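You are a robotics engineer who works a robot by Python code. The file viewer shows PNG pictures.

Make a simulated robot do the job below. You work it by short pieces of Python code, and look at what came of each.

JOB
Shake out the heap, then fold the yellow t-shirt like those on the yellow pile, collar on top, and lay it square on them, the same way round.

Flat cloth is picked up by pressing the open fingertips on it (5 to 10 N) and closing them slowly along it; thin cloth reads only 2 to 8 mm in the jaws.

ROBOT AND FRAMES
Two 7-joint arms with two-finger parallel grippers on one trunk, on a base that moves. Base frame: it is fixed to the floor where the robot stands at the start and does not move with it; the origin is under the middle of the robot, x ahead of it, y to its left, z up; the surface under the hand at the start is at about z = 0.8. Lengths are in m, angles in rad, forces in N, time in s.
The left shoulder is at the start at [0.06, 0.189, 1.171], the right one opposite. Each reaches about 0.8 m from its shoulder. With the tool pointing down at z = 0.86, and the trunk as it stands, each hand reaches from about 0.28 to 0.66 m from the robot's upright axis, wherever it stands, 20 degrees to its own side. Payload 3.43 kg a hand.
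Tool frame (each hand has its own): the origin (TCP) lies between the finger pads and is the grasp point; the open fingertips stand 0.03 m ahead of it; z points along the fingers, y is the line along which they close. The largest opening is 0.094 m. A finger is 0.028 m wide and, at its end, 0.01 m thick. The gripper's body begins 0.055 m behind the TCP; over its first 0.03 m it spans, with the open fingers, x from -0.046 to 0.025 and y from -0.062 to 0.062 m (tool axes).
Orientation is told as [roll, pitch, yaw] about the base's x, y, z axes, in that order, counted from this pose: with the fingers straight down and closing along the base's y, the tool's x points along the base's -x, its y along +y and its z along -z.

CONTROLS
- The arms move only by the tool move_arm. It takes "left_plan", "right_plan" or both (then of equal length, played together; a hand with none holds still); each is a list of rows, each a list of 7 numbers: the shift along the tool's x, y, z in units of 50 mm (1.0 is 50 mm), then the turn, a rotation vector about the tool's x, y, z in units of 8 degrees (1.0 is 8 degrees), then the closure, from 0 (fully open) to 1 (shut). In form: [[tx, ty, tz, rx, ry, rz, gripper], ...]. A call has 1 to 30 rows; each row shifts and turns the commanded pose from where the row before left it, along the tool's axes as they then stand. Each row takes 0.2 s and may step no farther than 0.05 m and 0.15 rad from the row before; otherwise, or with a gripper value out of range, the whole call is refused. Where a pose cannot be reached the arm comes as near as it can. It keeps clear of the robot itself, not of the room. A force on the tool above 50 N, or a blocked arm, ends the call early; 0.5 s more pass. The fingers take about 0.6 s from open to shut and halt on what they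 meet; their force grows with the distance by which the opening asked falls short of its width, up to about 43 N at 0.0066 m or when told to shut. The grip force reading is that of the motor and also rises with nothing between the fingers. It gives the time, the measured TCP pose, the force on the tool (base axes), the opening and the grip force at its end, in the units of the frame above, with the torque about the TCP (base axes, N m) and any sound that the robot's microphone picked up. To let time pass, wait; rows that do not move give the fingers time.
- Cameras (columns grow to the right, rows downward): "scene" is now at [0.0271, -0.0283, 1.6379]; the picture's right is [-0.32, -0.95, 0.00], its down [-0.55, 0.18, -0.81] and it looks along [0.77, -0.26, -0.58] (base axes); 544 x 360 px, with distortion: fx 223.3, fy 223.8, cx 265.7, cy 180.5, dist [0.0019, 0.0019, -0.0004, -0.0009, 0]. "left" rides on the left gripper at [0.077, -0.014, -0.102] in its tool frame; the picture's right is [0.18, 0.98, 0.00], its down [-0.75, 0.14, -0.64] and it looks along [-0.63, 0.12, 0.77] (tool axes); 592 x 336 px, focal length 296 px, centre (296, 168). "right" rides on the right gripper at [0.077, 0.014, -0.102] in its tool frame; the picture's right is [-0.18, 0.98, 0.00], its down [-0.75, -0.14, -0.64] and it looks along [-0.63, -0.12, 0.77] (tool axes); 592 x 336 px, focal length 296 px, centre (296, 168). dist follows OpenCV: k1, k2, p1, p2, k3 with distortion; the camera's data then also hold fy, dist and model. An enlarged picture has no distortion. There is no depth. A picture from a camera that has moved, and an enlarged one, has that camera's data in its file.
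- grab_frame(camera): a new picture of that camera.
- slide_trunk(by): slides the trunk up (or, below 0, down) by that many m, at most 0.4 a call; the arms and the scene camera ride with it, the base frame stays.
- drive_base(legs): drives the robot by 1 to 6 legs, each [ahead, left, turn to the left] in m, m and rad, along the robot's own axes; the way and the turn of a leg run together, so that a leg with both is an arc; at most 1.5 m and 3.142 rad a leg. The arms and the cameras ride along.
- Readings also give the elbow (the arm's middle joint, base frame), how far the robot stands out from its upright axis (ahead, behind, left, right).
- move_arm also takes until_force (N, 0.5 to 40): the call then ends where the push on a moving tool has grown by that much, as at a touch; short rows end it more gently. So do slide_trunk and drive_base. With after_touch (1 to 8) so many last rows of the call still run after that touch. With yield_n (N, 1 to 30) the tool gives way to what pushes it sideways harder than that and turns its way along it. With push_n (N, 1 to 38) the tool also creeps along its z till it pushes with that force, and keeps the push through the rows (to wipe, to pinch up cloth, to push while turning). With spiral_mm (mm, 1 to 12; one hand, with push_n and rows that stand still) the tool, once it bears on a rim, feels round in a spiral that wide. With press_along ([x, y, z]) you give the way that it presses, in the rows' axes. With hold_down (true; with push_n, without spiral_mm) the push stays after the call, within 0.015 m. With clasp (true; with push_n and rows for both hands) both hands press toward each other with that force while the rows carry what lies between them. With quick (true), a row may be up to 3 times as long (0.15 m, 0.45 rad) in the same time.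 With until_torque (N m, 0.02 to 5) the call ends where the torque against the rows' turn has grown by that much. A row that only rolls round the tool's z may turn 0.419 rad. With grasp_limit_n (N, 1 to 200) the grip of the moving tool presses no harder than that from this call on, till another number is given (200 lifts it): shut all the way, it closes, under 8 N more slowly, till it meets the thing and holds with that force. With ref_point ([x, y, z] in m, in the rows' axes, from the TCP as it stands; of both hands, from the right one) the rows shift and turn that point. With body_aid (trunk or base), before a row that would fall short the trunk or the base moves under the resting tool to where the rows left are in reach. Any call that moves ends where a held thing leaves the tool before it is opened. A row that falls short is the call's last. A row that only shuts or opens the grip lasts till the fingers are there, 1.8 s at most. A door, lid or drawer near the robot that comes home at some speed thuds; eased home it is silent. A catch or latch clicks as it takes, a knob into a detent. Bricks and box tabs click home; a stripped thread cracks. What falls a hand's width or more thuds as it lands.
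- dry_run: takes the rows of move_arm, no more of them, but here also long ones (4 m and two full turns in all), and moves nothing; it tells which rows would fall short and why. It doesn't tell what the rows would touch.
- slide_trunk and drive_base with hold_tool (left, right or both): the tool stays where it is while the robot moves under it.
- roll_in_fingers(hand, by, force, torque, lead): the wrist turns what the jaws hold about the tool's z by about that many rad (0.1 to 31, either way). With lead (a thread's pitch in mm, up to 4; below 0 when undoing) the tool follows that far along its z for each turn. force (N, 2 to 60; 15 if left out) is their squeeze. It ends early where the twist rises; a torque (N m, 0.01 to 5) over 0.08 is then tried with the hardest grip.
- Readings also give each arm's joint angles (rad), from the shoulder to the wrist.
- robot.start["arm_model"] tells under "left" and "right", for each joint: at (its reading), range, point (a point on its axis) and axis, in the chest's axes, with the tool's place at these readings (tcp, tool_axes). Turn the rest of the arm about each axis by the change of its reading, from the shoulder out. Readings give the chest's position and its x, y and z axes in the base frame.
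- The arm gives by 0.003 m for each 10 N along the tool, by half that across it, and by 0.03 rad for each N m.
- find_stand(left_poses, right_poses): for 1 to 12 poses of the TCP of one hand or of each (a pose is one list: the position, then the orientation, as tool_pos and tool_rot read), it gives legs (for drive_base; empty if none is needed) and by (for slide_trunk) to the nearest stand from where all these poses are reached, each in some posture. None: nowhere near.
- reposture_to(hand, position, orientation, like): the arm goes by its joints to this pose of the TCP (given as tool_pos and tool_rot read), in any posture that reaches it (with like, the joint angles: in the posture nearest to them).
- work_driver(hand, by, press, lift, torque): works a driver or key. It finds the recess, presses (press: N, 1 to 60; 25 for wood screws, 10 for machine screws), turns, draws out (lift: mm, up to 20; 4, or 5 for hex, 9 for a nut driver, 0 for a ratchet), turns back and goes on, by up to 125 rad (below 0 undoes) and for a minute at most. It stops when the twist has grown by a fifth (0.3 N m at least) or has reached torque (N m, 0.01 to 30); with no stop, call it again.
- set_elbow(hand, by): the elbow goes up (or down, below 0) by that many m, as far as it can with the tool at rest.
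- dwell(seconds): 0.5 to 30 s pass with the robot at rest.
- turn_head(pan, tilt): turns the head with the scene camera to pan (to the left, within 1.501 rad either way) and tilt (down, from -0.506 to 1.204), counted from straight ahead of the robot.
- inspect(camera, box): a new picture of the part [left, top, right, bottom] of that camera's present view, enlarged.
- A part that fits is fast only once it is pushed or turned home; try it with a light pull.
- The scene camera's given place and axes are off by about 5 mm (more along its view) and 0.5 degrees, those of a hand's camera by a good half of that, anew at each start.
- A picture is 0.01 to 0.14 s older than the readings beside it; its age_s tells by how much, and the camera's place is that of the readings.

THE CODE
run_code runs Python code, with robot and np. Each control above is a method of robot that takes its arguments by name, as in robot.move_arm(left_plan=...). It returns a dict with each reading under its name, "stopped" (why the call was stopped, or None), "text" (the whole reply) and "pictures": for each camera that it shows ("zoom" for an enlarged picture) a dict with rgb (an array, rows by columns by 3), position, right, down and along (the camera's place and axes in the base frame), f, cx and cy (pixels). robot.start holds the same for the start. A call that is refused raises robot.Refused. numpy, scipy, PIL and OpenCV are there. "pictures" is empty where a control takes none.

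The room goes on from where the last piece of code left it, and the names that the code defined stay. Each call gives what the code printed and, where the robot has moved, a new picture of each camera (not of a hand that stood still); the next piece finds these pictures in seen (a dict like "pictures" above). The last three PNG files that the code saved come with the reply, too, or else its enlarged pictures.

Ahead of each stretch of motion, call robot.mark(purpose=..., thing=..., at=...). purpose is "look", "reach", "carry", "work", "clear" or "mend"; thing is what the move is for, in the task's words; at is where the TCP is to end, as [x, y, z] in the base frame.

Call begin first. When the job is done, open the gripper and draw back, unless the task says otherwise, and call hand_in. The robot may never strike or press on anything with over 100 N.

Request:
begin()

```text
The code runs in /workdir/runs/start0.
t: 0.0
left_tool_pos: [0.346, 0.2272, 1.1349]
left_tool_rot: [0.0, 0.002, -0.005]
left_force: [0.0, 0.0, 0.0]
left_ft_torque: [0.0, 0.0, 0.0]
left_width: 0.0939
left_grasp_force: 0.1
left_joint angles: [0.133, -0.056, 0.23, 2.056, 0.0, 0.911, -0.138]
left_elbow: [0.1131, 0.196, 1.479]
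right_tool_pos: [0.3396, -0.0924, 1.146]
right_tool_rot: [0.005, -0.005, 0.002]
right_force: [0.0, 0.0, 0.0]
right_ft_torque: [0.0, 0.0, 0.0]
right_width: 0.0939
right_grasp_force: 0.0
right_joint angles: [-0.33, -0.005, 0.134, 2.07, 0.003, 0.935, 0.326]
right_elbow: [0.111, -0.1709, 1.4821]
trunk travel left (down, up): [-0.743, 0.247]
robot x, y, heading: [0.003, -0.0004, -0.003]
stands out: [0.39, 0.23, 0.29, 0.27]
chest position: [0.0006, 0.0003, 1.1703]
chest axes: [[1.0, 0.0, -0.0007], [0.0, 1.0, -0.0003], [0.0007, 0.0003, 1.0]]
head pan, tilt: [-0.323, 0.623]
at 0 s; pictures: scene, right, left
```

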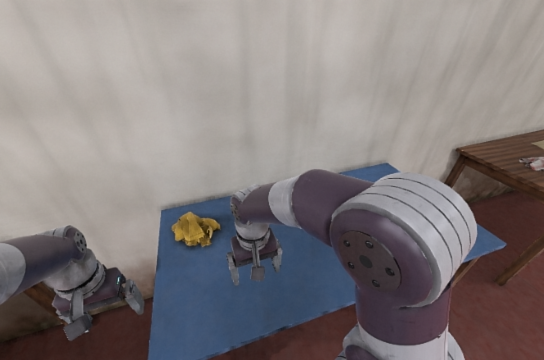

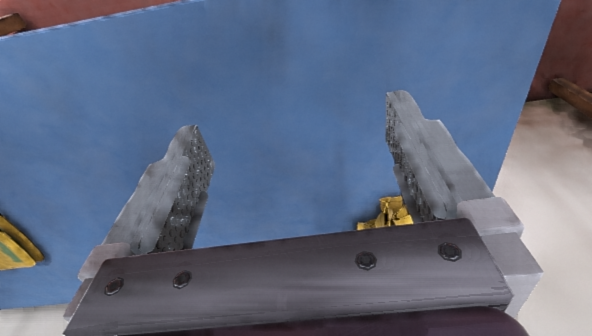

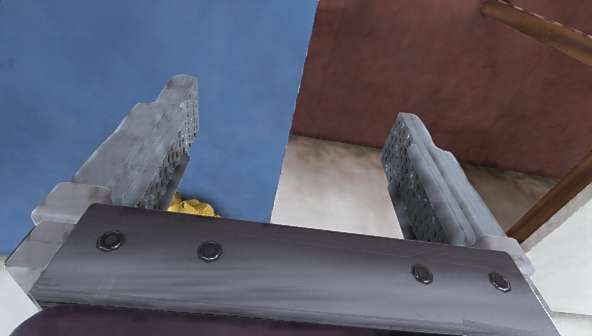

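```python
import numpy as np, cv2
from PIL import Image
s=robot.start
print(s.keys())
for k,v in s['pictures'].items():
    print(k,{a:(b if a!='rgb' else b.shape) for a,b in v.items()})
print(s['arm_model'])
r=robot.inspect(camera='scene',box=[150,180,260,270])
print(r['text'])
```

```text
dict_keys(['stopped', 'text', 't', 'left_tool_pos', 'left_tool_rot', 'left_force', 'left_ft_torque', 'left_width', 'left_grasp_force', 'left_joint angles', 'left_elbow', 'right_tool_pos', 'right_tool_rot', 'right_force', 'right_ft_torque', 'right_width', 'right_grasp_force', 'right_joint angles', 'right_elbow', 'trunk travel left (down, up)', 'robot x, y, heading', 'stands out', 'chest position', 'chest axes', 'head pan, tilt', 'pictures', 'arm_model'])
scene {'position': array([ 0.0271, -0.0283,  1.6379]), 'right': array([-3.169e-01, -9.485e-01,  5.000e-04]), 'down': array([-0.5534,  0.1845, -0.8122]), 'along': array([ 0.7703, -0.2576, -0.5834]), 'f': 223.3, 'cx': 265.7, 'cy': 180.5, 'fy': 223.8, 'dist': array([ 0.0019,  0.0019, -0.0004, -0.0009,  0.    ]), 'model': 'radial', 'age_s': 0.041, 'rgb': (360, 544, 3)}
right {'position': array([ 0.2618, -0.0781,  1.2465]), 'right': array([0.1824, 0.9832, 0.0079]), 'down': array([ 0.7508, -0.1445,  0.6446]), 'along': array([ 0.6349, -0.1116, -0.7644]), 'f': 296.3, 'cx': 296.0, 'cy': 168.0, 'age_s': 0.039, 'rgb': (336, 592, 3)}
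left {'position': array([0.2686, 0.2139, 1.2364]), 'right': array([-0.1791,  0.9839,  0.0012]), 'down': array([0.7556, 0.1367, 0.6406]), 'along': array([ 0.63  ,  0.1157, -0.7679]), 'f': 296.3, 'cx': 296.0, 'cy': 168.0, 'age_s': 0.046, 'rgb': (336, 592, 3)}
{'left': {'at': [0.13317, -0.05533, 0.23091, 2.05652, 0.00035, 0.91036, -0.13858], 'range': [[-2.25147, 2.25147], [-0.31416, 2.70526], [-0.45379, 1.65806], [0.03491, 2.56563], [-2.86234, 2.86234], [-2.00713, 0.95993], [-3.00197, 3.00197]], 'point': [[0.0592, 0.1885, -0.0995], [0.0592, 0.1885, 0.0005], [0.0504, 0.1873, 0.159], [0.1116, 0.1955, 0.3093], [0.2004, 0.2074, 0.2836], [0.3444, 0.2267, 0.1707], [0.3444, 0.2267, 0.1007]], 'axis': [[-0.0007, -0.0003, 1.0], [-0.1327, 0.9911, 0.0002], [-0.1327, 0.9911, 0.0002], [-0.1327, 0.9911, 0.0002], [-0.7827, -0.1049, 0.6135], [-0.133, 0.9911, -0.0001], [0.0, 0.0001, 1.0]], 'slides': [False, False, False, False, False, False, False], 'tcp': [0.3444, 0.2266, -0.0343], 'tool_axes': [[-1.0, 0.0052, 0.0], [0.0052, 1.0, -0.0001], [0.0, -0.0001, -1.0]]}, 'right': {'at': [-0.33039, -0.00506, 0.13404, 2.06944, 0.00436, 0.9355, 0.3262], 'range': [[-2.25147, 2.25147], [-0.31416, 2.70526], [-0.45379, 1.65806], [0.03491, 2.56563], [-2.86234, 2.86234], [-2.00713, 0.95993], [-3.00197, 3.00197]], 'point': [[0.0592, -0.1891, -0.0996], [0.0592, -0.1892, 0.0004], [0.0583, -0.1895, 0.1591], [0.11, -0.1717, 0.3122], [0.1956, -0.1424, 0.2895], [0.3365, -0.094, 0.1816], [0.337, -0.0936, 0.1116]], 'axis': [[0.0007, 0.0003, -1.0], [-0.3244, 0.9459, 0.0], [-0.3244, 0.9459, 0.0], [-0.3244, 0.9459, 0.0], [0.7661, 0.2628, -0.5866], [-0.322, 0.9467, 0.0035], [0.0068, 0.0061, -1.0]], 'slides': [False, False, False, False, False, False, False], 'tcp': [0.3379, -0.0928, -0.0234], 'tool_axes': [[-1.0, -0.0017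, -0.0068], [-0.0017, 1.0, 0.006], [0.0068, 0.0061, -1.0]]}}
3.99 times; it has an f, cx and cy of its own
at 0 s; pictures: 002_zoom.png
```

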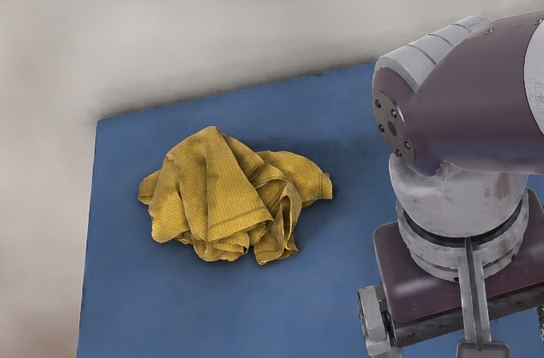

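```python
from scipy.spatial.transform import Rotation as Rot
def ray(p,u,v):
    f=p['f']; fy=p.get('fy',f)
    x=(u-p['cx'])/f; y=(v-p['cy'])/fy
    if 'dist' in p and p['dist'] is not None:
        K=np.array([[f,0,p['cx']],[0,fy,p['cy']],[0,0,1]])
        q=cv2.undistortPoints(np.array([[[u,v]]],float),K,np.array(p['dist'],float))[0,0]
        x,y=q
    d=np.array(p['along'])+x*np.array(p['right'])+y*np.array(p['down'])
    return np.array(p['position']),d/np.linalg.norm(d)
def bp(p,u,v,z=0.8):
    o,d=ray(p,u,v); t=(z-o[2])/d[2]; return o+t*d
def proj(p,P):
    P=np.atleast_2d(np.array(P,float))-np.array(p['position'])
    x=P@np.array(p['right']);y=P@np.array(p['down']);z=P@np.array(p['along'])
    x=x/z;y=y/z
    if 'dist' in p and p['dist'] is not None:
        k1,k2,p1,p2,k3=p['dist']; r2=x*x+y*y
        a=1+k1*r2+k2*r2*r2+k3*r2**3
        x,y=x*a+2*p1*x*y+p2*(r2+2*x*x), y*a+p1*(r2+2*y*y)+2*p2*x*y
    return np.stack([p['cx']+p['f']*x,p['cy']+p.get('fy',p['f'])*y],-1)
np.set_printoptions(precision=4,suppress=True,linewidth=160)
S=s['pictures']['scene'];Rr=s['pictures']['right'];L=s['pictures']['left']
for n,uv in dict(farleft=(161,210),farright=(387,163),nearright=(506,245),nearleft_edge=(149,359),near_edge=(210,358),near_edge2=(350,305),heap=(196,230)).items():
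    print(n,bp(S,*uv))
for n,uv in dict(pile=(20,245),pilec=(42,260),edge1=(0,36),edge2=(200,0),e3=(560,0),e4=(495,180),far=(0,308),heap=(390,210)).items():
    print('R',n,bp(Rr,*uv))
for n,uv in dict(e=(318,0),e2=(272,220),heap=(190,205)).items():
    print('L',n,bp(L,*uv))
r=robot.inspect(camera='right',box=[0,190,140,320])
```

```text
farleft [1.0532 0.2273 0.8   ]
farright [ 1.061  -1.2981  0.8   ]
nearright [ 0.3049 -1.2833  0.8   ]
nearleft_edge [0.3645 0.2322 0.8   ]
near_edge [0.3077 0.0564 0.8   ]
near_edge2 [ 0.3044 -0.4438  0.8   ]
heap [0.847  0.0584 0.8   ]
R pile [ 0.7496 -0.8651  0.8   ]
R pilec [ 0.8183 -0.8595  0.8   ]
R edge1 [ 0.3116 -0.5119  0.8   ]
R edge2 [ 0.321  -0.2154  0.8   ]
R e3 [0.4096 0.2585 0.8   ]
R e4 [0.7417 0.2526 0.8   ]
R far [ 1.0326 -1.1875  0.8   ]
R heap [0.794  0.0417 0.8   ]
L e [0.3412 0.2568 0.8   ]
L e2 [0.7859 0.2538 0.8   ]
L heap [0.7685 0.0749 0.8   ]
at 0 s; pictures: 003_zoom.png
```

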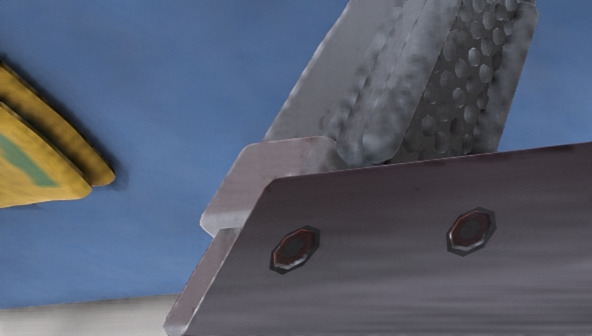

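```python
r=robot.inspect(camera='scene',box=[160,205,232,253])
Z0=r['pictures']['zoom']
print(r['text'],Z0['rgb'].shape)
Image.fromarray(Z0['rgb']).resize((1088,720),Image.LANCZOS).save('z.png')
for p in ([0.82,0.06,0.83,0,0,0],[0.75,0.06,0.83,0,0,0],[0.7,0.06,0.83,0,0,0]):
    print(robot.find_stand(left_poses=[p])['text'])
```

```text
7.48 times; it has an f, cx and cy of its own (358, 544, 3)
legs: [[0.3, -0.075, 0.0]]
by: -0.1
legs: [[0.225, -0.075, 0.0]]
by: -0.1
legs: [[0.225, -0.075, 0.0]]
by: 0.0
at 0 s; pictures: scene, z.png
```

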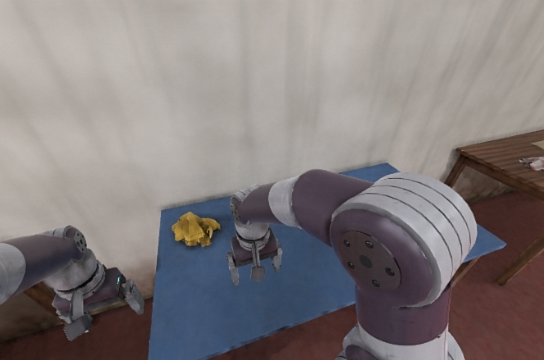

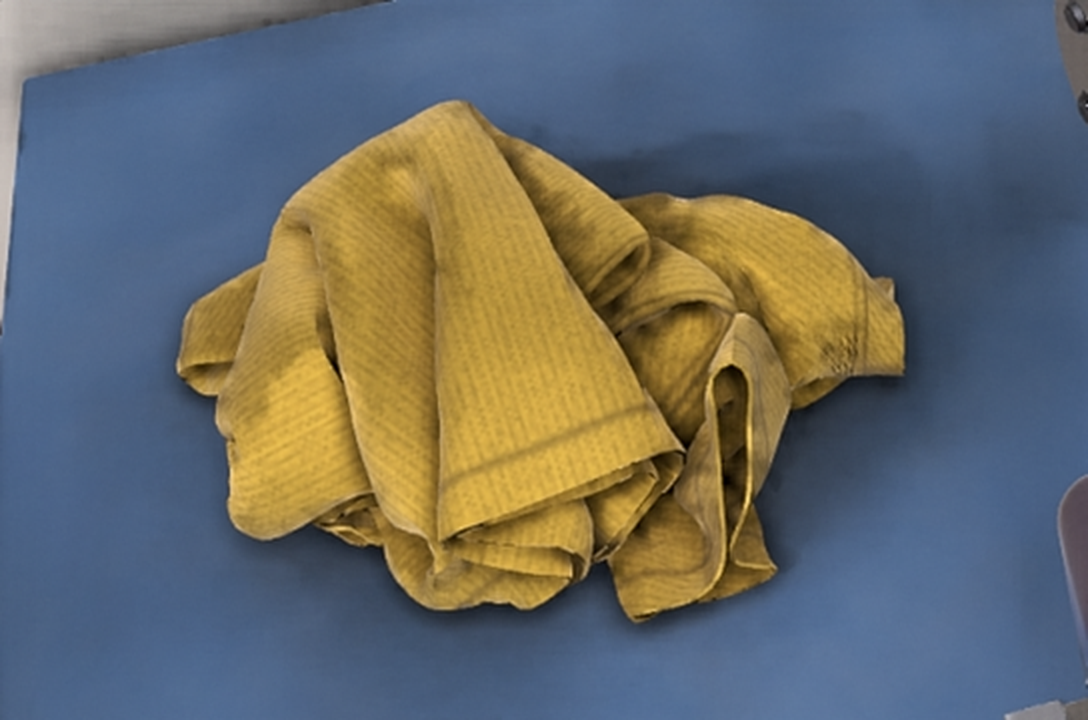

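```python
import time
robot.mark(purpose='look',thing='table edge and room for the base',at=[0.346,0.227,1.135])
r=robot.turn_head(pan=-0.1,tilt=1.15)
print(r['text'])
```

```text
t: 1.4
left_tool_pos: [0.3456, 0.2269, 1.1352]
left_tool_rot: [-0.002, 0.002, -0.005]
left_force: [-0.1, 0.0, 0.0]
left_ft_torque: [0.0, -0.01, 0.0]
left_width: 0.0939
left_grasp_force: 0.0
left_joint angles: [0.133, -0.056, 0.23, 2.058, 0.0, 0.911, -0.138]
left_elbow: [0.1119, 0.196, 1.48]
right_tool_pos: [0.3399, -0.0924, 1.1458]
right_tool_rot: [0.005, -0.005, 0.002]
right_force: [0.0, 0.0, 0.1]
right_ft_torque: [0.01, 0.0, 0.0]
right_width: 0.0939
right_grasp_force: 0.1
right_joint angles: [-0.33, -0.003, 0.134, 2.068, 0.003, 0.935, 0.326]
right_elbow: [0.1121, -0.1708, 1.482]
trunk travel left (down, up): [-0.743, 0.247]
robot x, y, heading: [0.003, -0.0004, -0.003]
stands out: [0.39, 0.23, 0.29, 0.27]
chest position: [0.0007, 0.0003, 1.1703]
chest axes: [[1.0, 0.0, -0.0007], [0.0, 1.0, -0.0003], [0.0007, 0.0003, 1.0]]
head pan, tilt: [-0.099, 1.148]
at 1 s; pictures: scene
```

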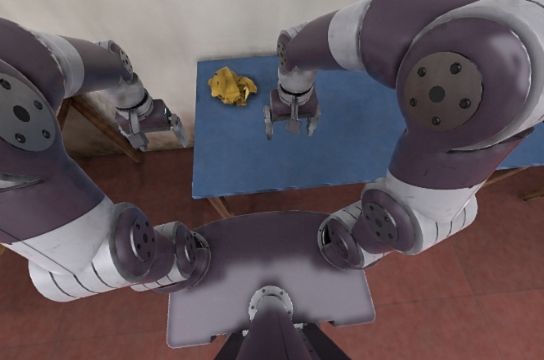

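```python
S1=seen['scene']
print({a:(b if a!='rgb' else b.shape) for a,b in S1.items()})
def show(p,name='a.png',k=2):
    im=Image.fromarray(p['rgb'] if isinstance(p,dict) else p)
    im.resize((int(im.width*k),int(im.height*k)),Image.LANCZOS).save(name)
def zoom(box,name=None,cam='scene',k=2):
    z=robot.inspect(camera=cam,box=[int(b) for b in box])['pictures']['zoom']
    if name: show(z,name,k)
    return z
Za=zoom([160,150,320,256],'a.png')
Zb=zoom([185,45,290,115],'b.png')
Zc=zoom([380,100,544,210],'c.png')
```

```text
{'position': array([ 0.002 , -0.0057,  1.597 ]), 'right': array([-0.1001, -0.995 ,  0.0004]), 'down': array([-0.908 ,  0.0912, -0.4089]), 'along': array([ 0.4068, -0.0412, -0.9126]), 'f': 223.3, 'cx': 265.7, 'cy': 180.5, 'fy': 223.8, 'dist': array([ 0.0019,  0.0019, -0.0004, -0.0009,  0.    ]), 'model': 'radial', 'age_s': 0.023, 'rgb': (360, 544, 3)}
at 1 s; pictures: a.png, b.png, c.png
```

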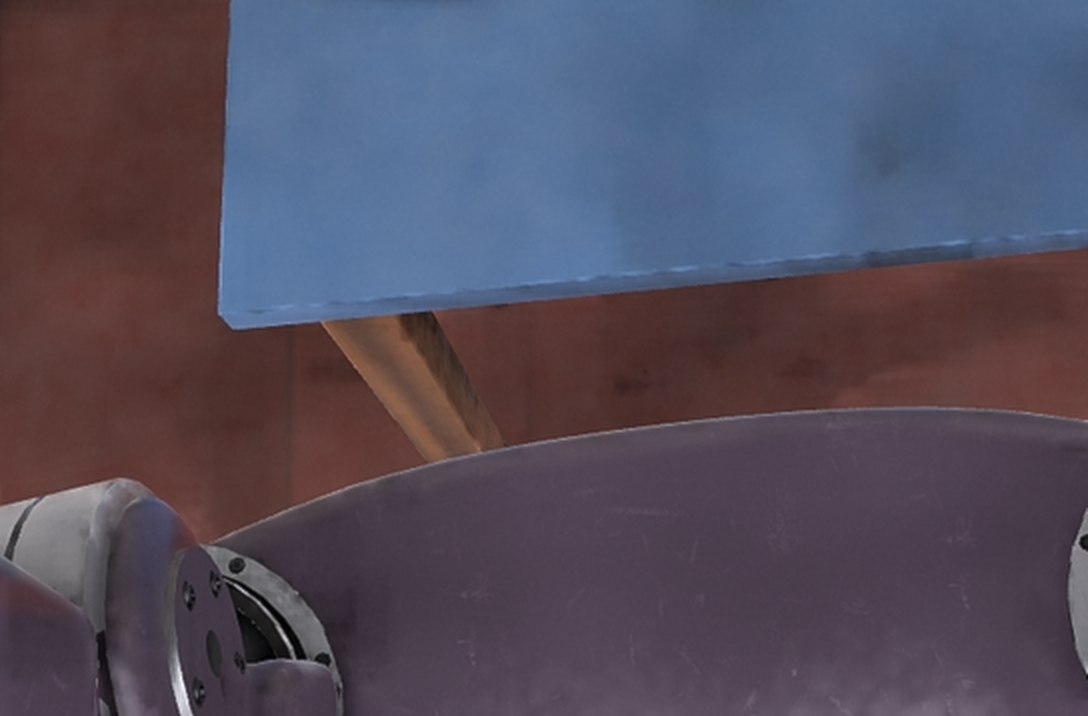

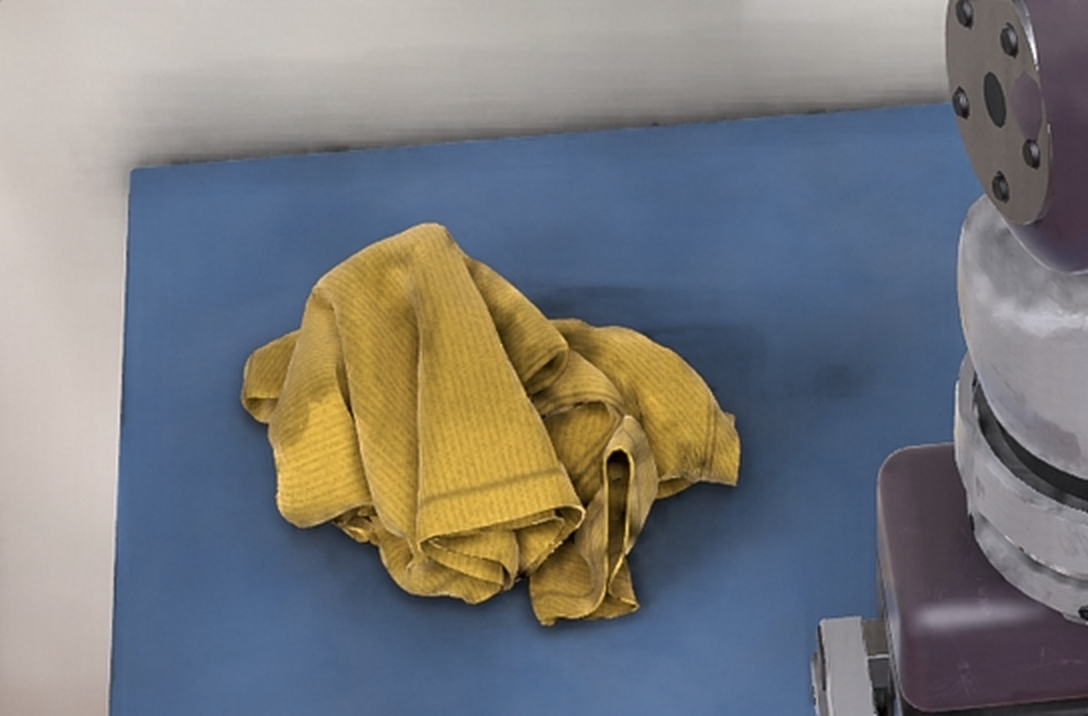

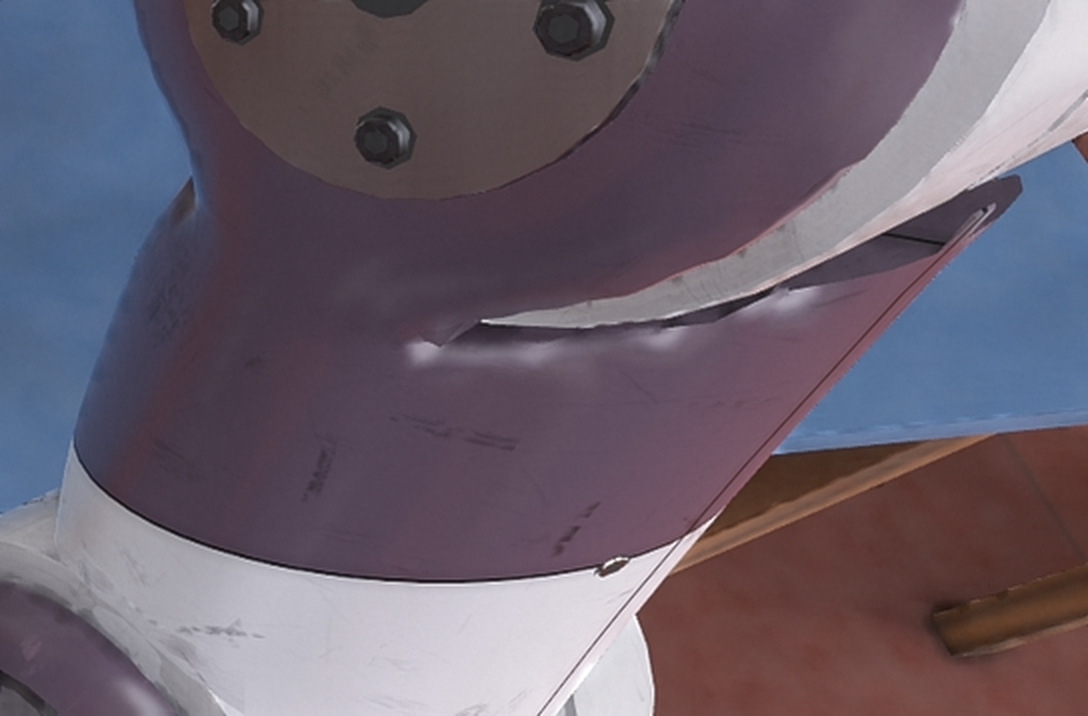

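```python
def bz(Z,u,v,z=0.8,k=2): return bp(Z,(u+0.5)/k-0.5,(v+0.5)/k-0.5,z)
print('near left',bz(Za,219,314),bz(Za,1087,230),bz(Za,232,0))
print('far left',bz(Zb,131,170),bz(Zb,940,104),bz(Zb,110,715))
print('far left 0',bz(Z0,23,80))
print('near right',bz(Zc,790,432),bz(Zc,1087,410))
for z in (0.7,0.4,0.0): print('leg',z,bz(Za,325,322,z),bz(Za,435,312,z),bz(Za,428,460,z),bz(Za,503,445,z))
def tri(obs):
    A=np.zeros((3,3));b=np.zeros(3)
    for o,d in obs:
        M=np.eye(3)-np.outer(d,d);A+=M;b+=M@o
    P=np.linalg.solve(A,b)
    return P,[round(float(np.linalg.norm(np.cross(P-o,d))),4) for o,d in obs]
def rz(Z,u,v,k=2): return ray(Z,(u+0.5)/k-0.5,(v+0.5)/k-0.5)
for n,uv in dict(sleeveA=(545,622),sleeveA2=(637,608),sleeveB=(738,485),hemR=(583,512),hemL=(420,543),left=(245,400),bottom=(475,602)).items():
    print(n,bz(Zb,*uv,0.805),bz(Zb,*uv,0.84))
Zr=zoom([340,180,430,240],'a.png','right')
Zl=zoom([150,180,240,235],'b.png','left')
```

```text
near left [0.3195 0.2424 0.8   ] [ 0.3213 -0.2508  0.8   ] [0.5253 0.2414 0.8   ]
far left [1.0551 0.2405 0.8   ] [ 1.0628 -0.1675  0.8   ] [0.71   0.2412 0.8   ]
far left 0 [1.0501 0.2267 0.8   ]
near right [ 0.326  -0.9787  0.8   ] [ 0.3223 -1.1704  0.8   ]
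leg 0.7 [0.3473 0.2071 0.7   ] [0.3471 0.1383 0.7   ] [0.2522 0.1448 0.7   ] [0.257  0.0993 0.7   ]
leg 0.4 [0.4627 0.2783 0.4   ] [0.4625 0.1864 0.4   ] [0.3359 0.1951 0.4   ] [0.3423 0.1344 0.4   ]
leg 0.0 [0.6167 0.3732 0.    ] [0.6163 0.2506 0.    ] [0.4475 0.2622 0.    ] [0.456  0.1812 0.    ]
sleeveA [0.7389 0.0486 0.805 ] [0.7063 0.0462 0.84  ]
sleeveA2 [0.7429 0.0073 0.805 ] [0.7101 0.0068 0.84  ]
sleeveB [ 0.8112 -0.0436  0.805 ] [ 0.7754 -0.0419  0.84  ]
hemR [0.8019 0.0282 0.805 ] [0.7665 0.0267 0.84  ]
hemL [0.7907 0.1027 0.805 ] [0.7558 0.0979 0.84  ]
left [0.887 0.182 0.805] [0.8479 0.1737 0.84  ]
bottom [0.7535 0.0792 0.805 ] [0.7203 0.0754 0.84  ]
at 1 s; pictures: a.png, b.png
```

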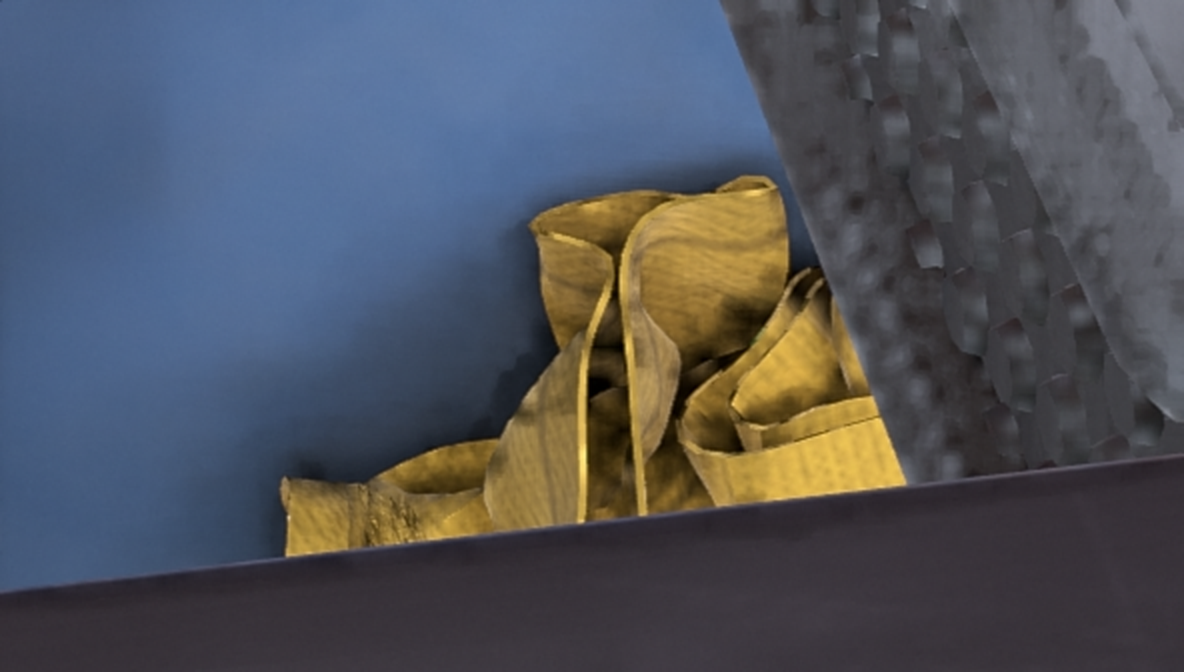

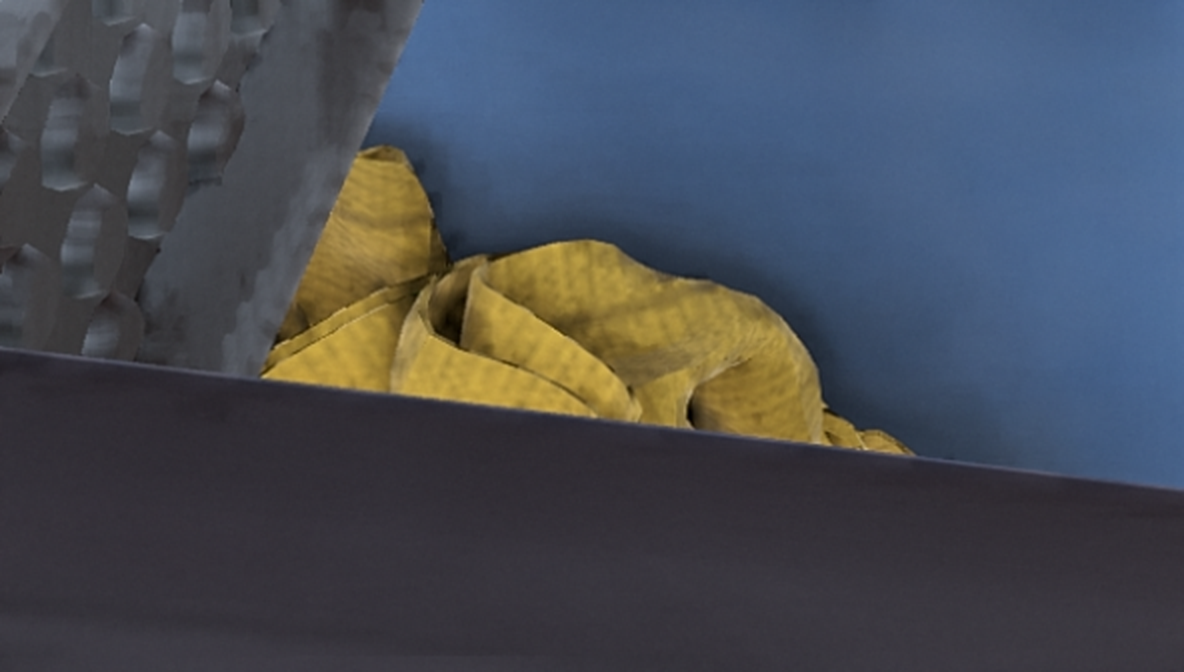

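```python
for x in (0.6,0.65,0.7,0.8,0.9,1.0,1.1,1.3):
    t0=time.time()
    r=robot.find_stand(left_poses=[[x,-0.3,0.83,0,0,0]],right_poses=[[x,-0.68,0.83,0,0,0]])
    print(x,r['text'].replace('\n',' | '),round(time.time()-t0,1))
```

```text
0.6 legs: [[0.15, -0.3, 0.0]] | by: 0.0 0.2
0.65 legs: [[0.225, -0.3, 0.0]] | by: 0.0 0.2
0.7 legs: [[0.225, -0.3, 0.0]] | by: 0.0 0.2
0.8 legs: [[0.3, -0.375, 0.0]] | by: 0.0 0.2
0.9 legs: [[0.375, -0.45, 0.0]] | by: -0.1 0.2
1.0 legs: None | by: None 0.2
1.1 legs: None | by: None 0.2
1.3 legs: None | by: None 0.1
at 1 s; pictures: scene
```

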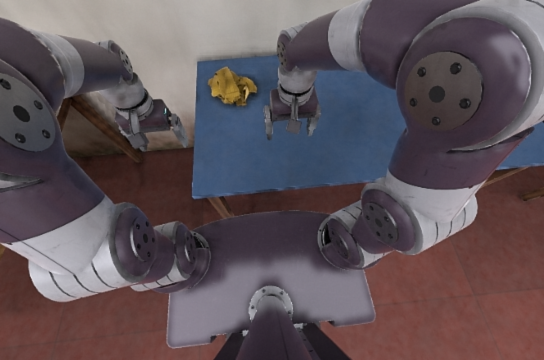

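```python
for x in (0.7,0.8,0.9,1.0,1.1,1.2,1.3):
    r=robot.find_stand(left_poses=[[x,0.19,0.9,0,0,0]],right_poses=[[x,-0.19,0.9,0,0,0]])
    print(x,r['text'].replace('\n',' | '))
for x in (0.7,0.8,0.9,1.0,1.1,1.2,1.3):
    r=robot.find_stand(left_poses=[[x,0.0,0.9,0,0,0]],right_poses=[[x,-0.38,0.9,0,0,0]])
    print(x,r['text'].replace('\n',' | '))
for y in (-0.5,-0.7,-0.9,-1.1,-1.4):
    r=robot.find_stand(left_poses=[[0.4,y+0.19,0.9,0,0,0]],right_poses=[[0.4,y-0.19,0.9,0,0,0]])
    print(y,r['text'].replace('\n',' | '))
```

```text
0.7 legs: [[0.225, -0.075, 0.0]] | by: 0.0
0.8 legs: [[0.3, -0.075, 0.0]] | by: 0.0
0.9 legs: [[0.375, -0.075, 0.0]] | by: 0.0
1.0 legs: [[0.75, 0.45, 0.0]] | by: -0.1
1.1 legs: [[0.75, 0.375, 0.0], [0.0, 0.0, -0.524]] | by: 0.0
1.2 legs: None | by: None
1.3 legs: None | by: None
0.7 legs: [[0.225, -0.075, 0.0]] | by: 0.0
0.8 legs: [[0.3, -0.075, 0.0]] | by: 0.0
0.9 legs: [[0.375, -0.15, 0.0]] | by: 0.0
1.0 legs: None | by: None
1.1 legs: None | by: None
1.2 legs: None | by: None
1.3 legs: None | by: None
-0.5 legs: [[0.15, -0.075, 0.0]] | by: 0.0
-0.7 legs: [[0.15, -0.3, 0.0]] | by: -0.1
-0.9 legs: [[0.15, -0.525, 0.0]] | by: -0.1
-1.1 legs: [[0.15, -0.675, 0.0]] | by: 0.0
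-1.4 legs: [[0.0, -1.2, 0.0]] | by: 0.0
at 1 s; pictures: scene
```

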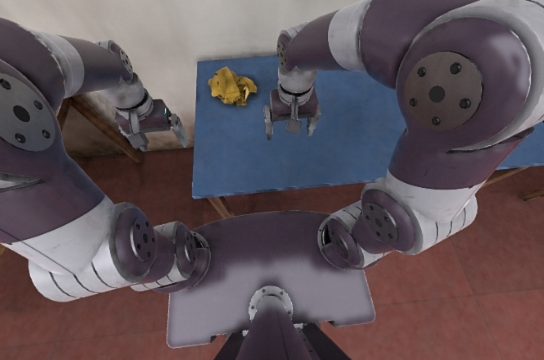

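```python
R0=np.diag([-1.,1,-1])
def rpy2R(e): return Rot.from_euler('xyz',e).as_matrix()@R0
def R2rpy(R): return Rot.from_matrix(R@R0).as_euler('xyz')
ST={}
def upd(r):
    for k,v in r.items():
        if k not in('pictures','text'): ST[k]=v
    return r
upd(robot.start)
def brief(r):
    for h in('left','right'):
        print(h,'pos',r[h+'_tool_pos'],'rot',r[h+'_tool_rot'],'F',r[h+'_force'],'w',r[h+'_width'],'gf',r[h+'_grasp_force'])
    print('t',r['t'],'stopped',r['stopped'],'base',r['robot x, y, heading'],'chest',r['chest position'])
robot.mark(purpose='reach',thing='heap (yellow t-shirt)',at=[0.616,0.117,1.135])
r=upd(robot.drive_base(legs=[[0.04,-0.11,0],[0.23,0,0]]))
print(r['text'])
```

```text
t: 4.6
left_tool_pos: [0.6157, 0.117, 1.1356]
left_tool_rot: [-0.002, 0.002, -0.005]
left_force: [-0.4, 0.0, 0.0]
left_ft_torque: [0.0, -0.05, 0.0]
left_width: 0.0939
left_grasp_force: 0.1
left_joint angles: [0.133, -0.054, 0.23, 2.056, 0.0, 0.913, -0.138]
left_elbow: [0.3831, 0.0861, 1.4791]
right_tool_pos: [0.6096, -0.2025, 1.1459]
right_tool_rot: [0.005, -0.005, 0.002]
right_force: [0.0, 0.0, -0.1]
right_ft_torque: [-0.01, 0.0, 0.01]
right_width: 0.0939
right_grasp_force: 0.0
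right_joint angles: [-0.33, -0.003, 0.134, 2.068, 0.005, 0.935, 0.326]
right_elbow: [0.382, -0.281, 1.4821]
trunk travel left (down, up): [-0.743, 0.247]
robot x, y, heading: [0.275, -0.1101, 0.001]
stands out: [0.39, 0.25, 0.29, 0.27]
chest position: [0.2704, -0.11, 1.1705]
chest axes: [[1.0, 0.0004, -0.0002], [-0.0004, 1.0, -0.0003], [0.0002, 0.0003, 1.0]]
head pan, tilt: [-0.099, 1.148]
at 5 s; pictures: scene, right, left
```

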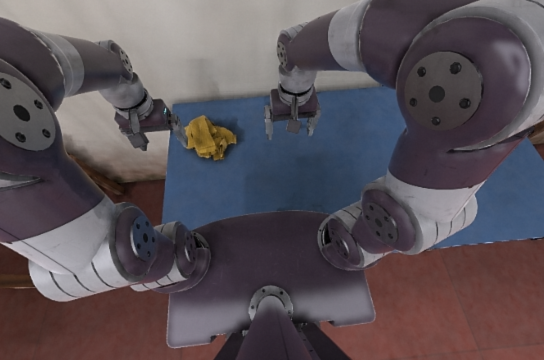

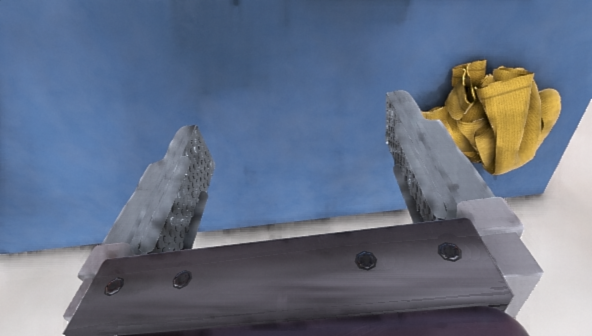

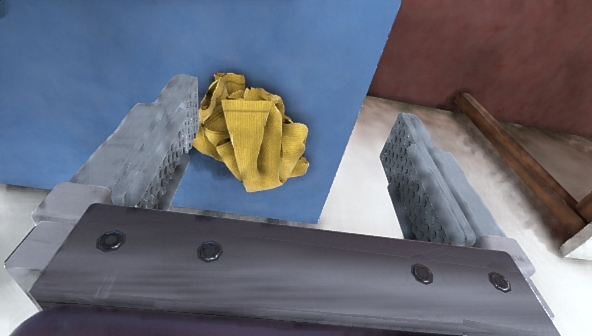

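```python
S2=seen['scene'];R2=seen['right'];L2=seen['left']
Zs=zoom([165,105,256,165],'a.png')
Zr=zoom([390,50,600-8,180],None,'right')
Zl=zoom([140,65,370,197],None,'left')
def rot180(Z,name,k=2):
    im=Image.fromarray(Z['rgb']); im=im.resize((im.width*k,im.height*k),Image.LANCZOS); im.save(name)
rot180(Zr,'b.png');rot180(Zl,'c.png')
```

```text
at 5 s; pictures: a.png, b.png, c.png
```

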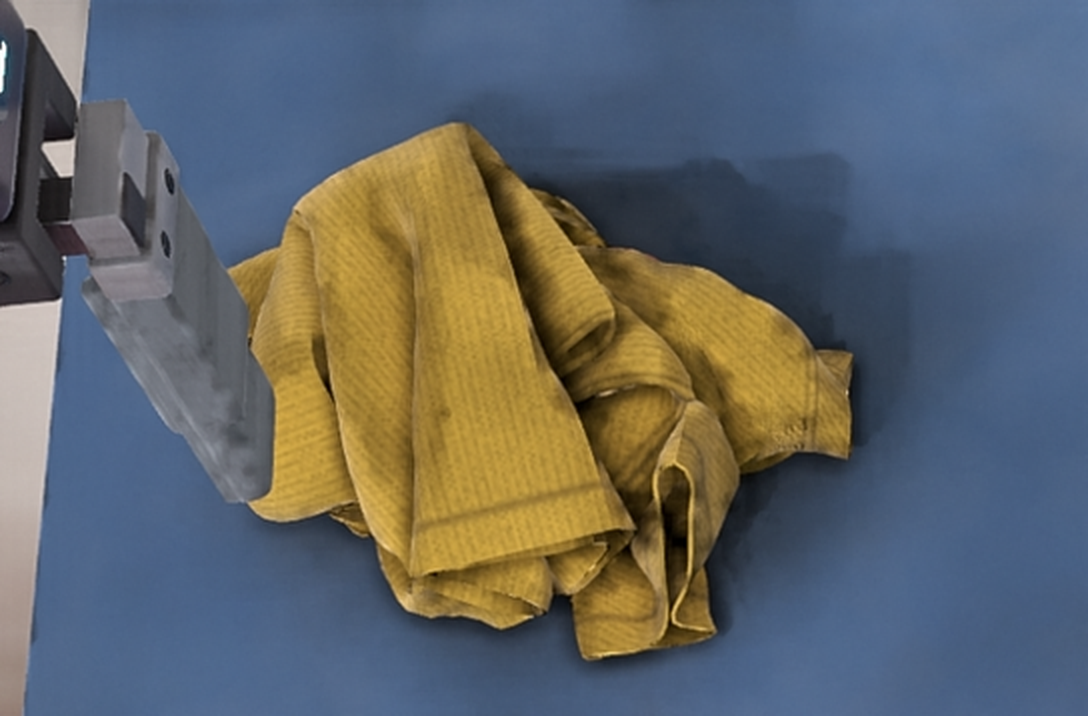

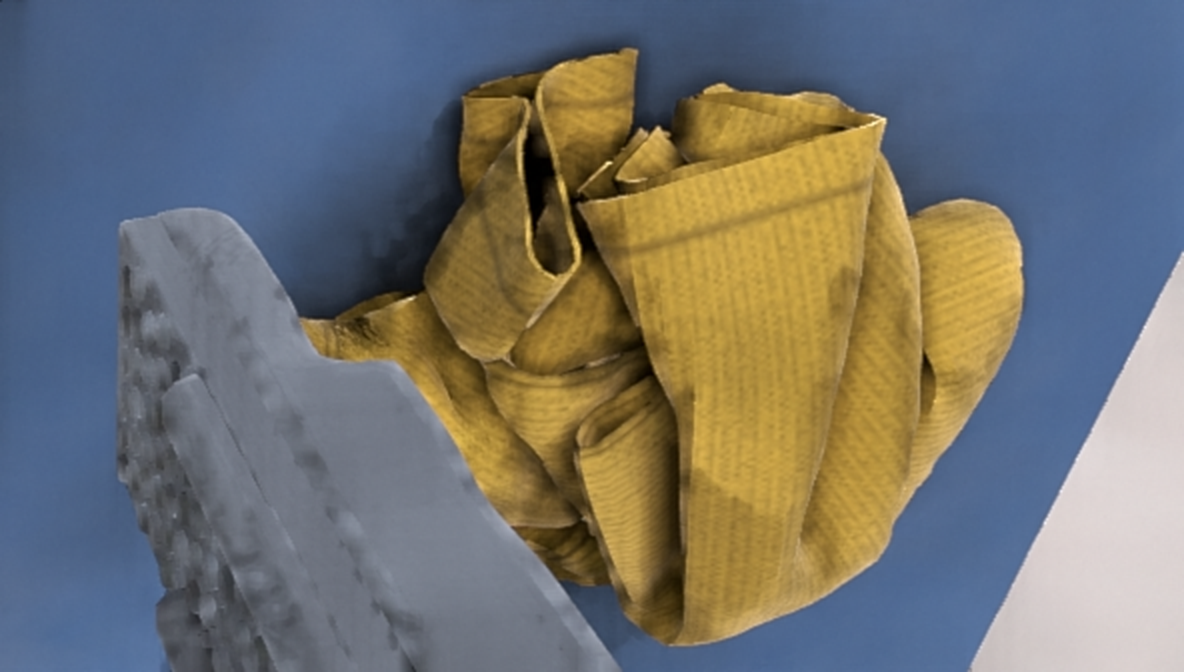

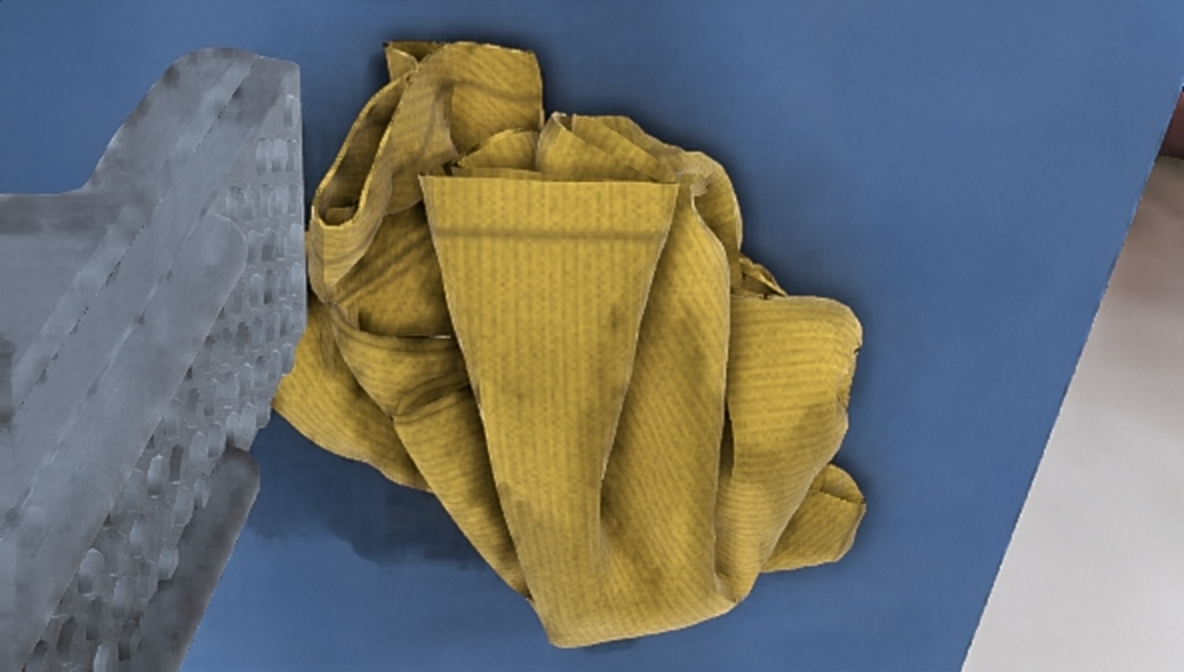

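```python
print('hemL',tri([rz(Zs,413,575),rz(Zr,884,120),rz(Zl,677,184)]))
print('hemR',tri([rz(Zs,634,528),rz(Zr,580,205),rz(Zl,421,177)]))
print('slvL',tri([rz(Zs,584,659),rz(Zr,636,50),rz(Zl,536,53)]))
print('slvR',tri([rz(Zs,716,632),rz(Zr,463,98),rz(Zl,387,44)]))
print('slvtop',tri([rz(Zs,672,463),rz(Zr,562,277),rz(Zl,330,225)]))
print('apex',tri([rz(Zs,460,124),rz(Zr,675,645),rz(Zl,555,645)]))
print('sleeve back',tri([rz(Zs,697,402),rz(Zr,495,360),rz(Zl,328,303)]))
Zq=zoom([208,124,242,162],'a.png')
Zq2=zoom([430,55,500,135],'b.png','right')
Zq3=zoom([190,68,250,150],'c.png','left')
```

```text
hemL (array([0.7436, 0.1003, 0.854 ]), [0.0072, 0.0072, 0.0079])
hemR (array([0.7582, 0.0295, 0.8472]), [0.0065, 0.0072, 0.0074])
slvL (array([0.7313, 0.0547, 0.8126]), [0.0079, 0.008, 0.0082])
slvR (array([0.7396, 0.011 , 0.807 ]), [0.0078, 0.008, 0.0085])
slvtop (array([0.7605, 0.0114, 0.8782]), [0.0065, 0.0074, 0.0079])
apex (array([0.9179, 0.0826, 0.8649]), [0.0052, 0.0068, 0.006])
sleeve back (array([0.7955, 0.0062, 0.8616]), [0.0071, 0.0075, 0.0073])
at 5 s; pictures: a.png, b.png, c.png
```

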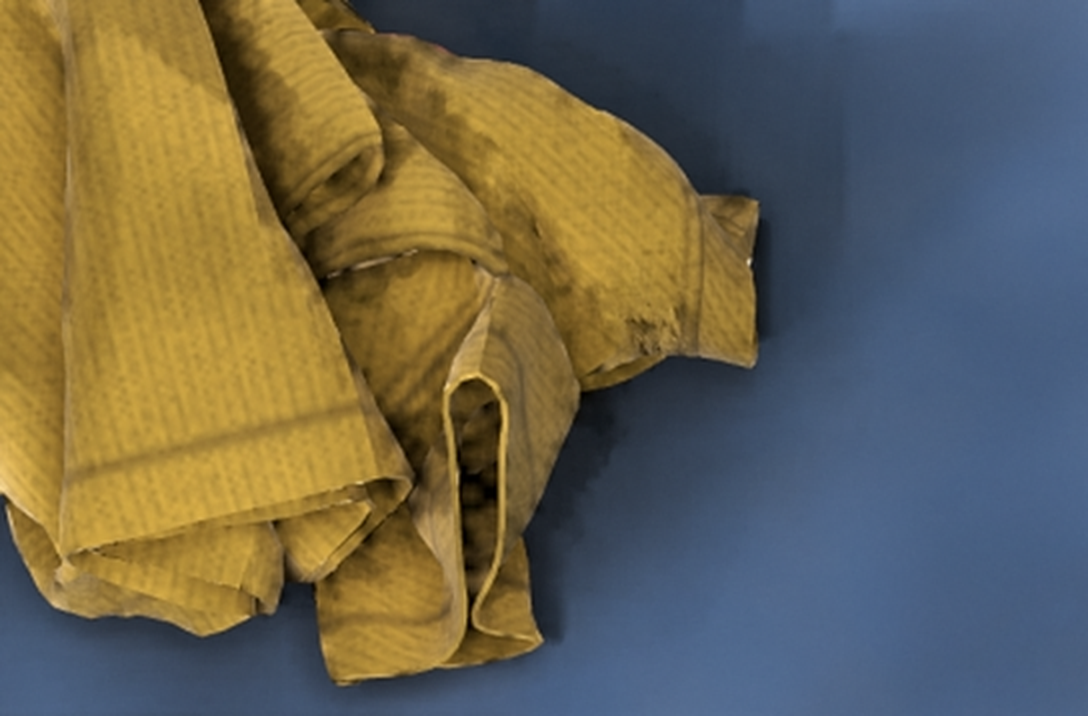

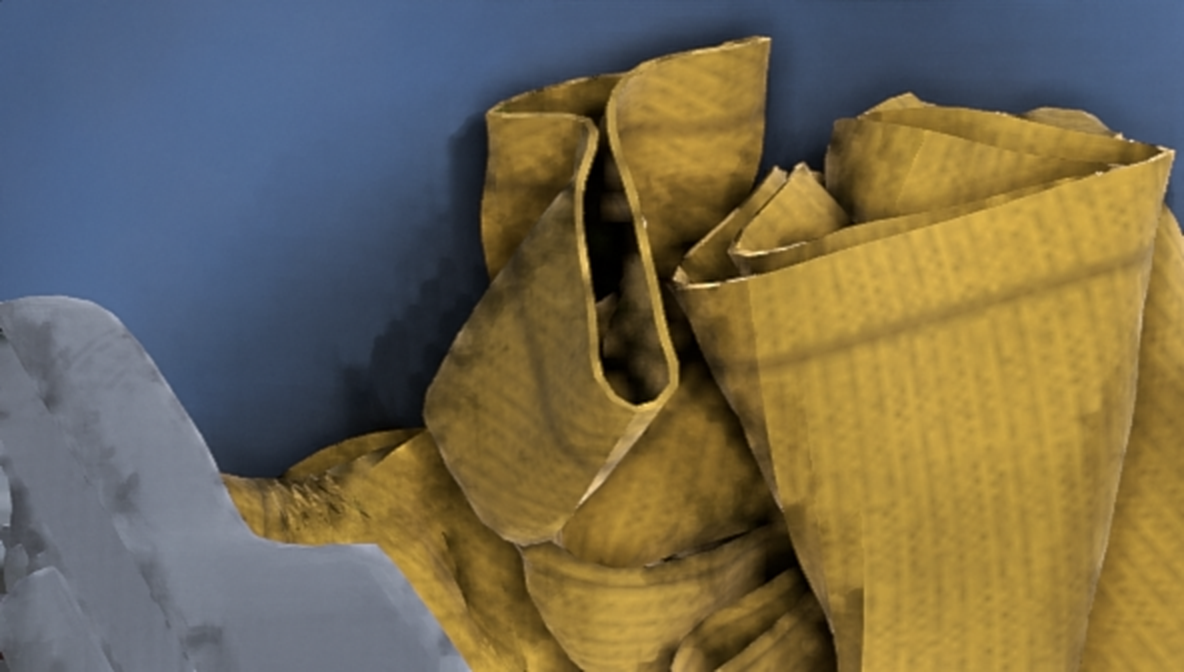

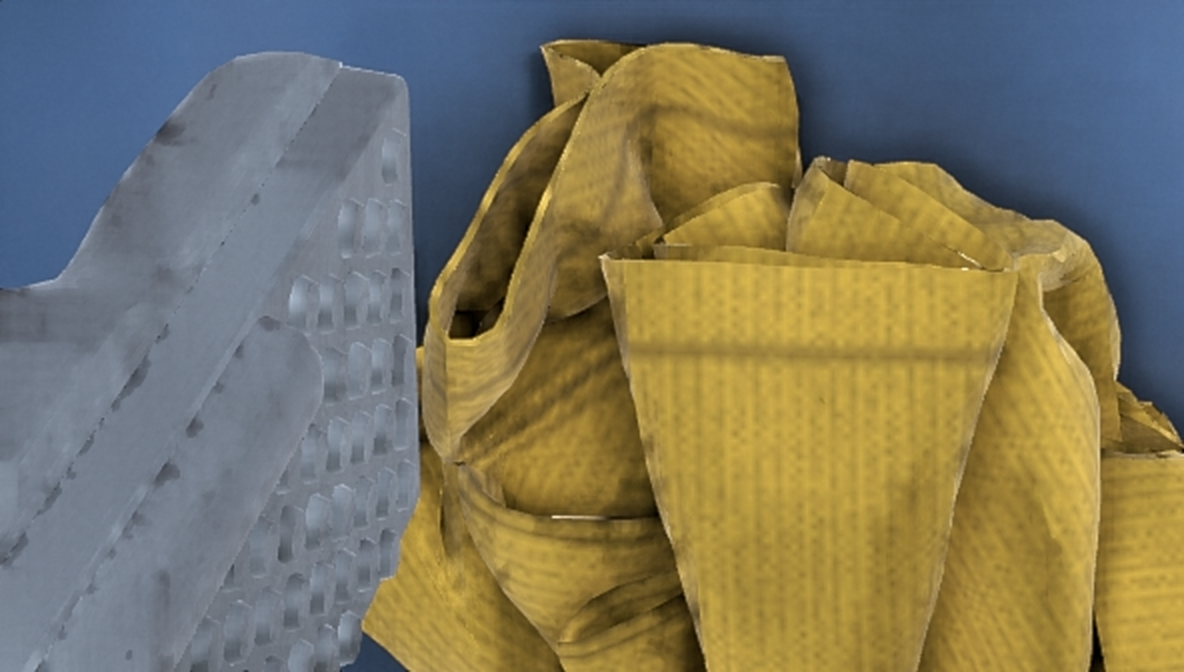

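```python
obs=dict(hemL=[(Zs,413,575),(Zr,884,120),(Zl,677,184),(Zb,420,543),(Z0,441,541)],
 hemR=[(Zs,634,528),(Zr,580,205),(Zl,421,177),(Zb,584,512),(Z0,684,452)],
 slvL=[(Zs,584,659),(Zr,636,50),(Zl,536,53),(Zb,542,624),(Z0,633,620)],
 slvR=[(Zs,716,632),(Zr,463,98),(Zl,387,44),(Zb,639,607),(Z0,777,570)],
 B=[(Zs,849,458),None,None,(Zb,738,486),(Z0,904,375)])
for k,o in obs.items():
    print(k)
    for idx in ((0,3),(1,2),(0,1),(0,2),(0,4)):
        if all(o[i] is not None for i in idx): print('  ',idx,tri([rz(*o[i]) for i in idx]))
Zf1=zoom([255,85,335,145],'a.png')
Zf2=zoom([110,95,200,160],'b.png')
def toolpts(h,pts):
    R=rpy2R(ST[h+'_tool_rot']);return np.array(ST[h+'_tool_pos'])+np.array(pts)@R.T
def overlay(Z,P,name,k=2,col=(255,0,0),lines=None,base=None):
    im=cv2.resize(np.ascontiguousarray(Z['rgb']),None,fx=k,fy=k,interpolation=cv2.INTER_CUBIC) if base is None else base
    uv=(proj(Z,P)+0.5)*k-0.5
    for q in uv: cv2.circle(im,(int(round(q[0])),int(round(q[1]))),3,col,-1)
    if lines:
        for i,j in lines: cv2.line(im,tuple(int(round(x)) for x in uv[i]),tuple(int(round(x)) for x in uv[j]),col,1,cv2.LINE_AA)
    Image.fromarray(im).save(name); return im
tips=[[sx*0.014,sy*w,0.03] for sy in(-1,1) for w in(0.047,0.057) for sx in(-1,1)]
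overlay(Zf1,toolpts('right',tips),'a.png');overlay(Zf2,toolpts('left',tips),'b.png');
```

```text
hemL
   (0, 3) (array([0.7485, 0.096 , 0.8465]), [0.0012, 0.0012])
   (1, 2) (array([0.7444, 0.1047, 0.853 ]), [0.0065, 0.0065])
   (0, 1) (array([0.735 , 0.0882, 0.8745]), [0.0043, 0.0043])
   (0, 2) (array([0.7594, 0.1035, 0.8197]), [0.0048, 0.0048])
   (0, 4) (array([0.74  , 0.0892, 0.8548]), [0.0036, 0.0036])
hemR
   (0, 3) (array([0.7605, 0.0247, 0.8449]), [0.0015, 0.0015])
   (1, 2) (array([0.7578, 0.0331, 0.8479]), [0.0065, 0.0065])
   (0, 1) (array([0.7467, 0.0193, 0.872 ]), [0.0039, 0.0039])
   (0, 2) (array([0.7689, 0.028 , 0.8229]), [0.0043, 0.0043])
   (0, 4) (array([0.7504, 0.0182, 0.8556]), [0.0035, 0.0035])
slvL
   (0, 3) (array([0.7338, 0.0486, 0.8085]), [0.0012, 0.0012])
   (1, 2) (array([0.7313, 0.059 , 0.813 ]), [0.0069, 0.0069])
   (0, 1) (array([0.7217, 0.0432, 0.8378]), [0.0051, 0.0051])
   (0, 2) (array([0.742 , 0.0543, 0.7836]), [0.0053, 0.0053])
   (0, 4) (array([0.7256, 0.0422, 0.817 ]), [0.0039, 0.0039])
slvR
   (0, 3) (array([0.7418, 0.005 , 0.8054]), [0.0016, 0.0016])
   (1, 2) (array([0.7389, 0.0151, 0.8081]), [0.0072, 0.0072])
   (0, 1) (array([0.7277, 0.0003, 0.8367]), [0.0047, 0.0047])
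   (0, 2) (array([0.7485, 0.0085, 0.7823]), [0.0057, 0.0057])
   (0, 4) (array([ 0.7348, -0.001 ,  0.8118]), [0.0038, 0.0038])
B
   (0, 3) (array([ 0.803 , -0.0442,  0.8116]), [0.0012, 0.0012])
   (0, 4) (array([ 0.7957, -0.0496,  0.8175]), [0.0043, 0.0043])
at 5 s; pictures: a.png, b.png
```

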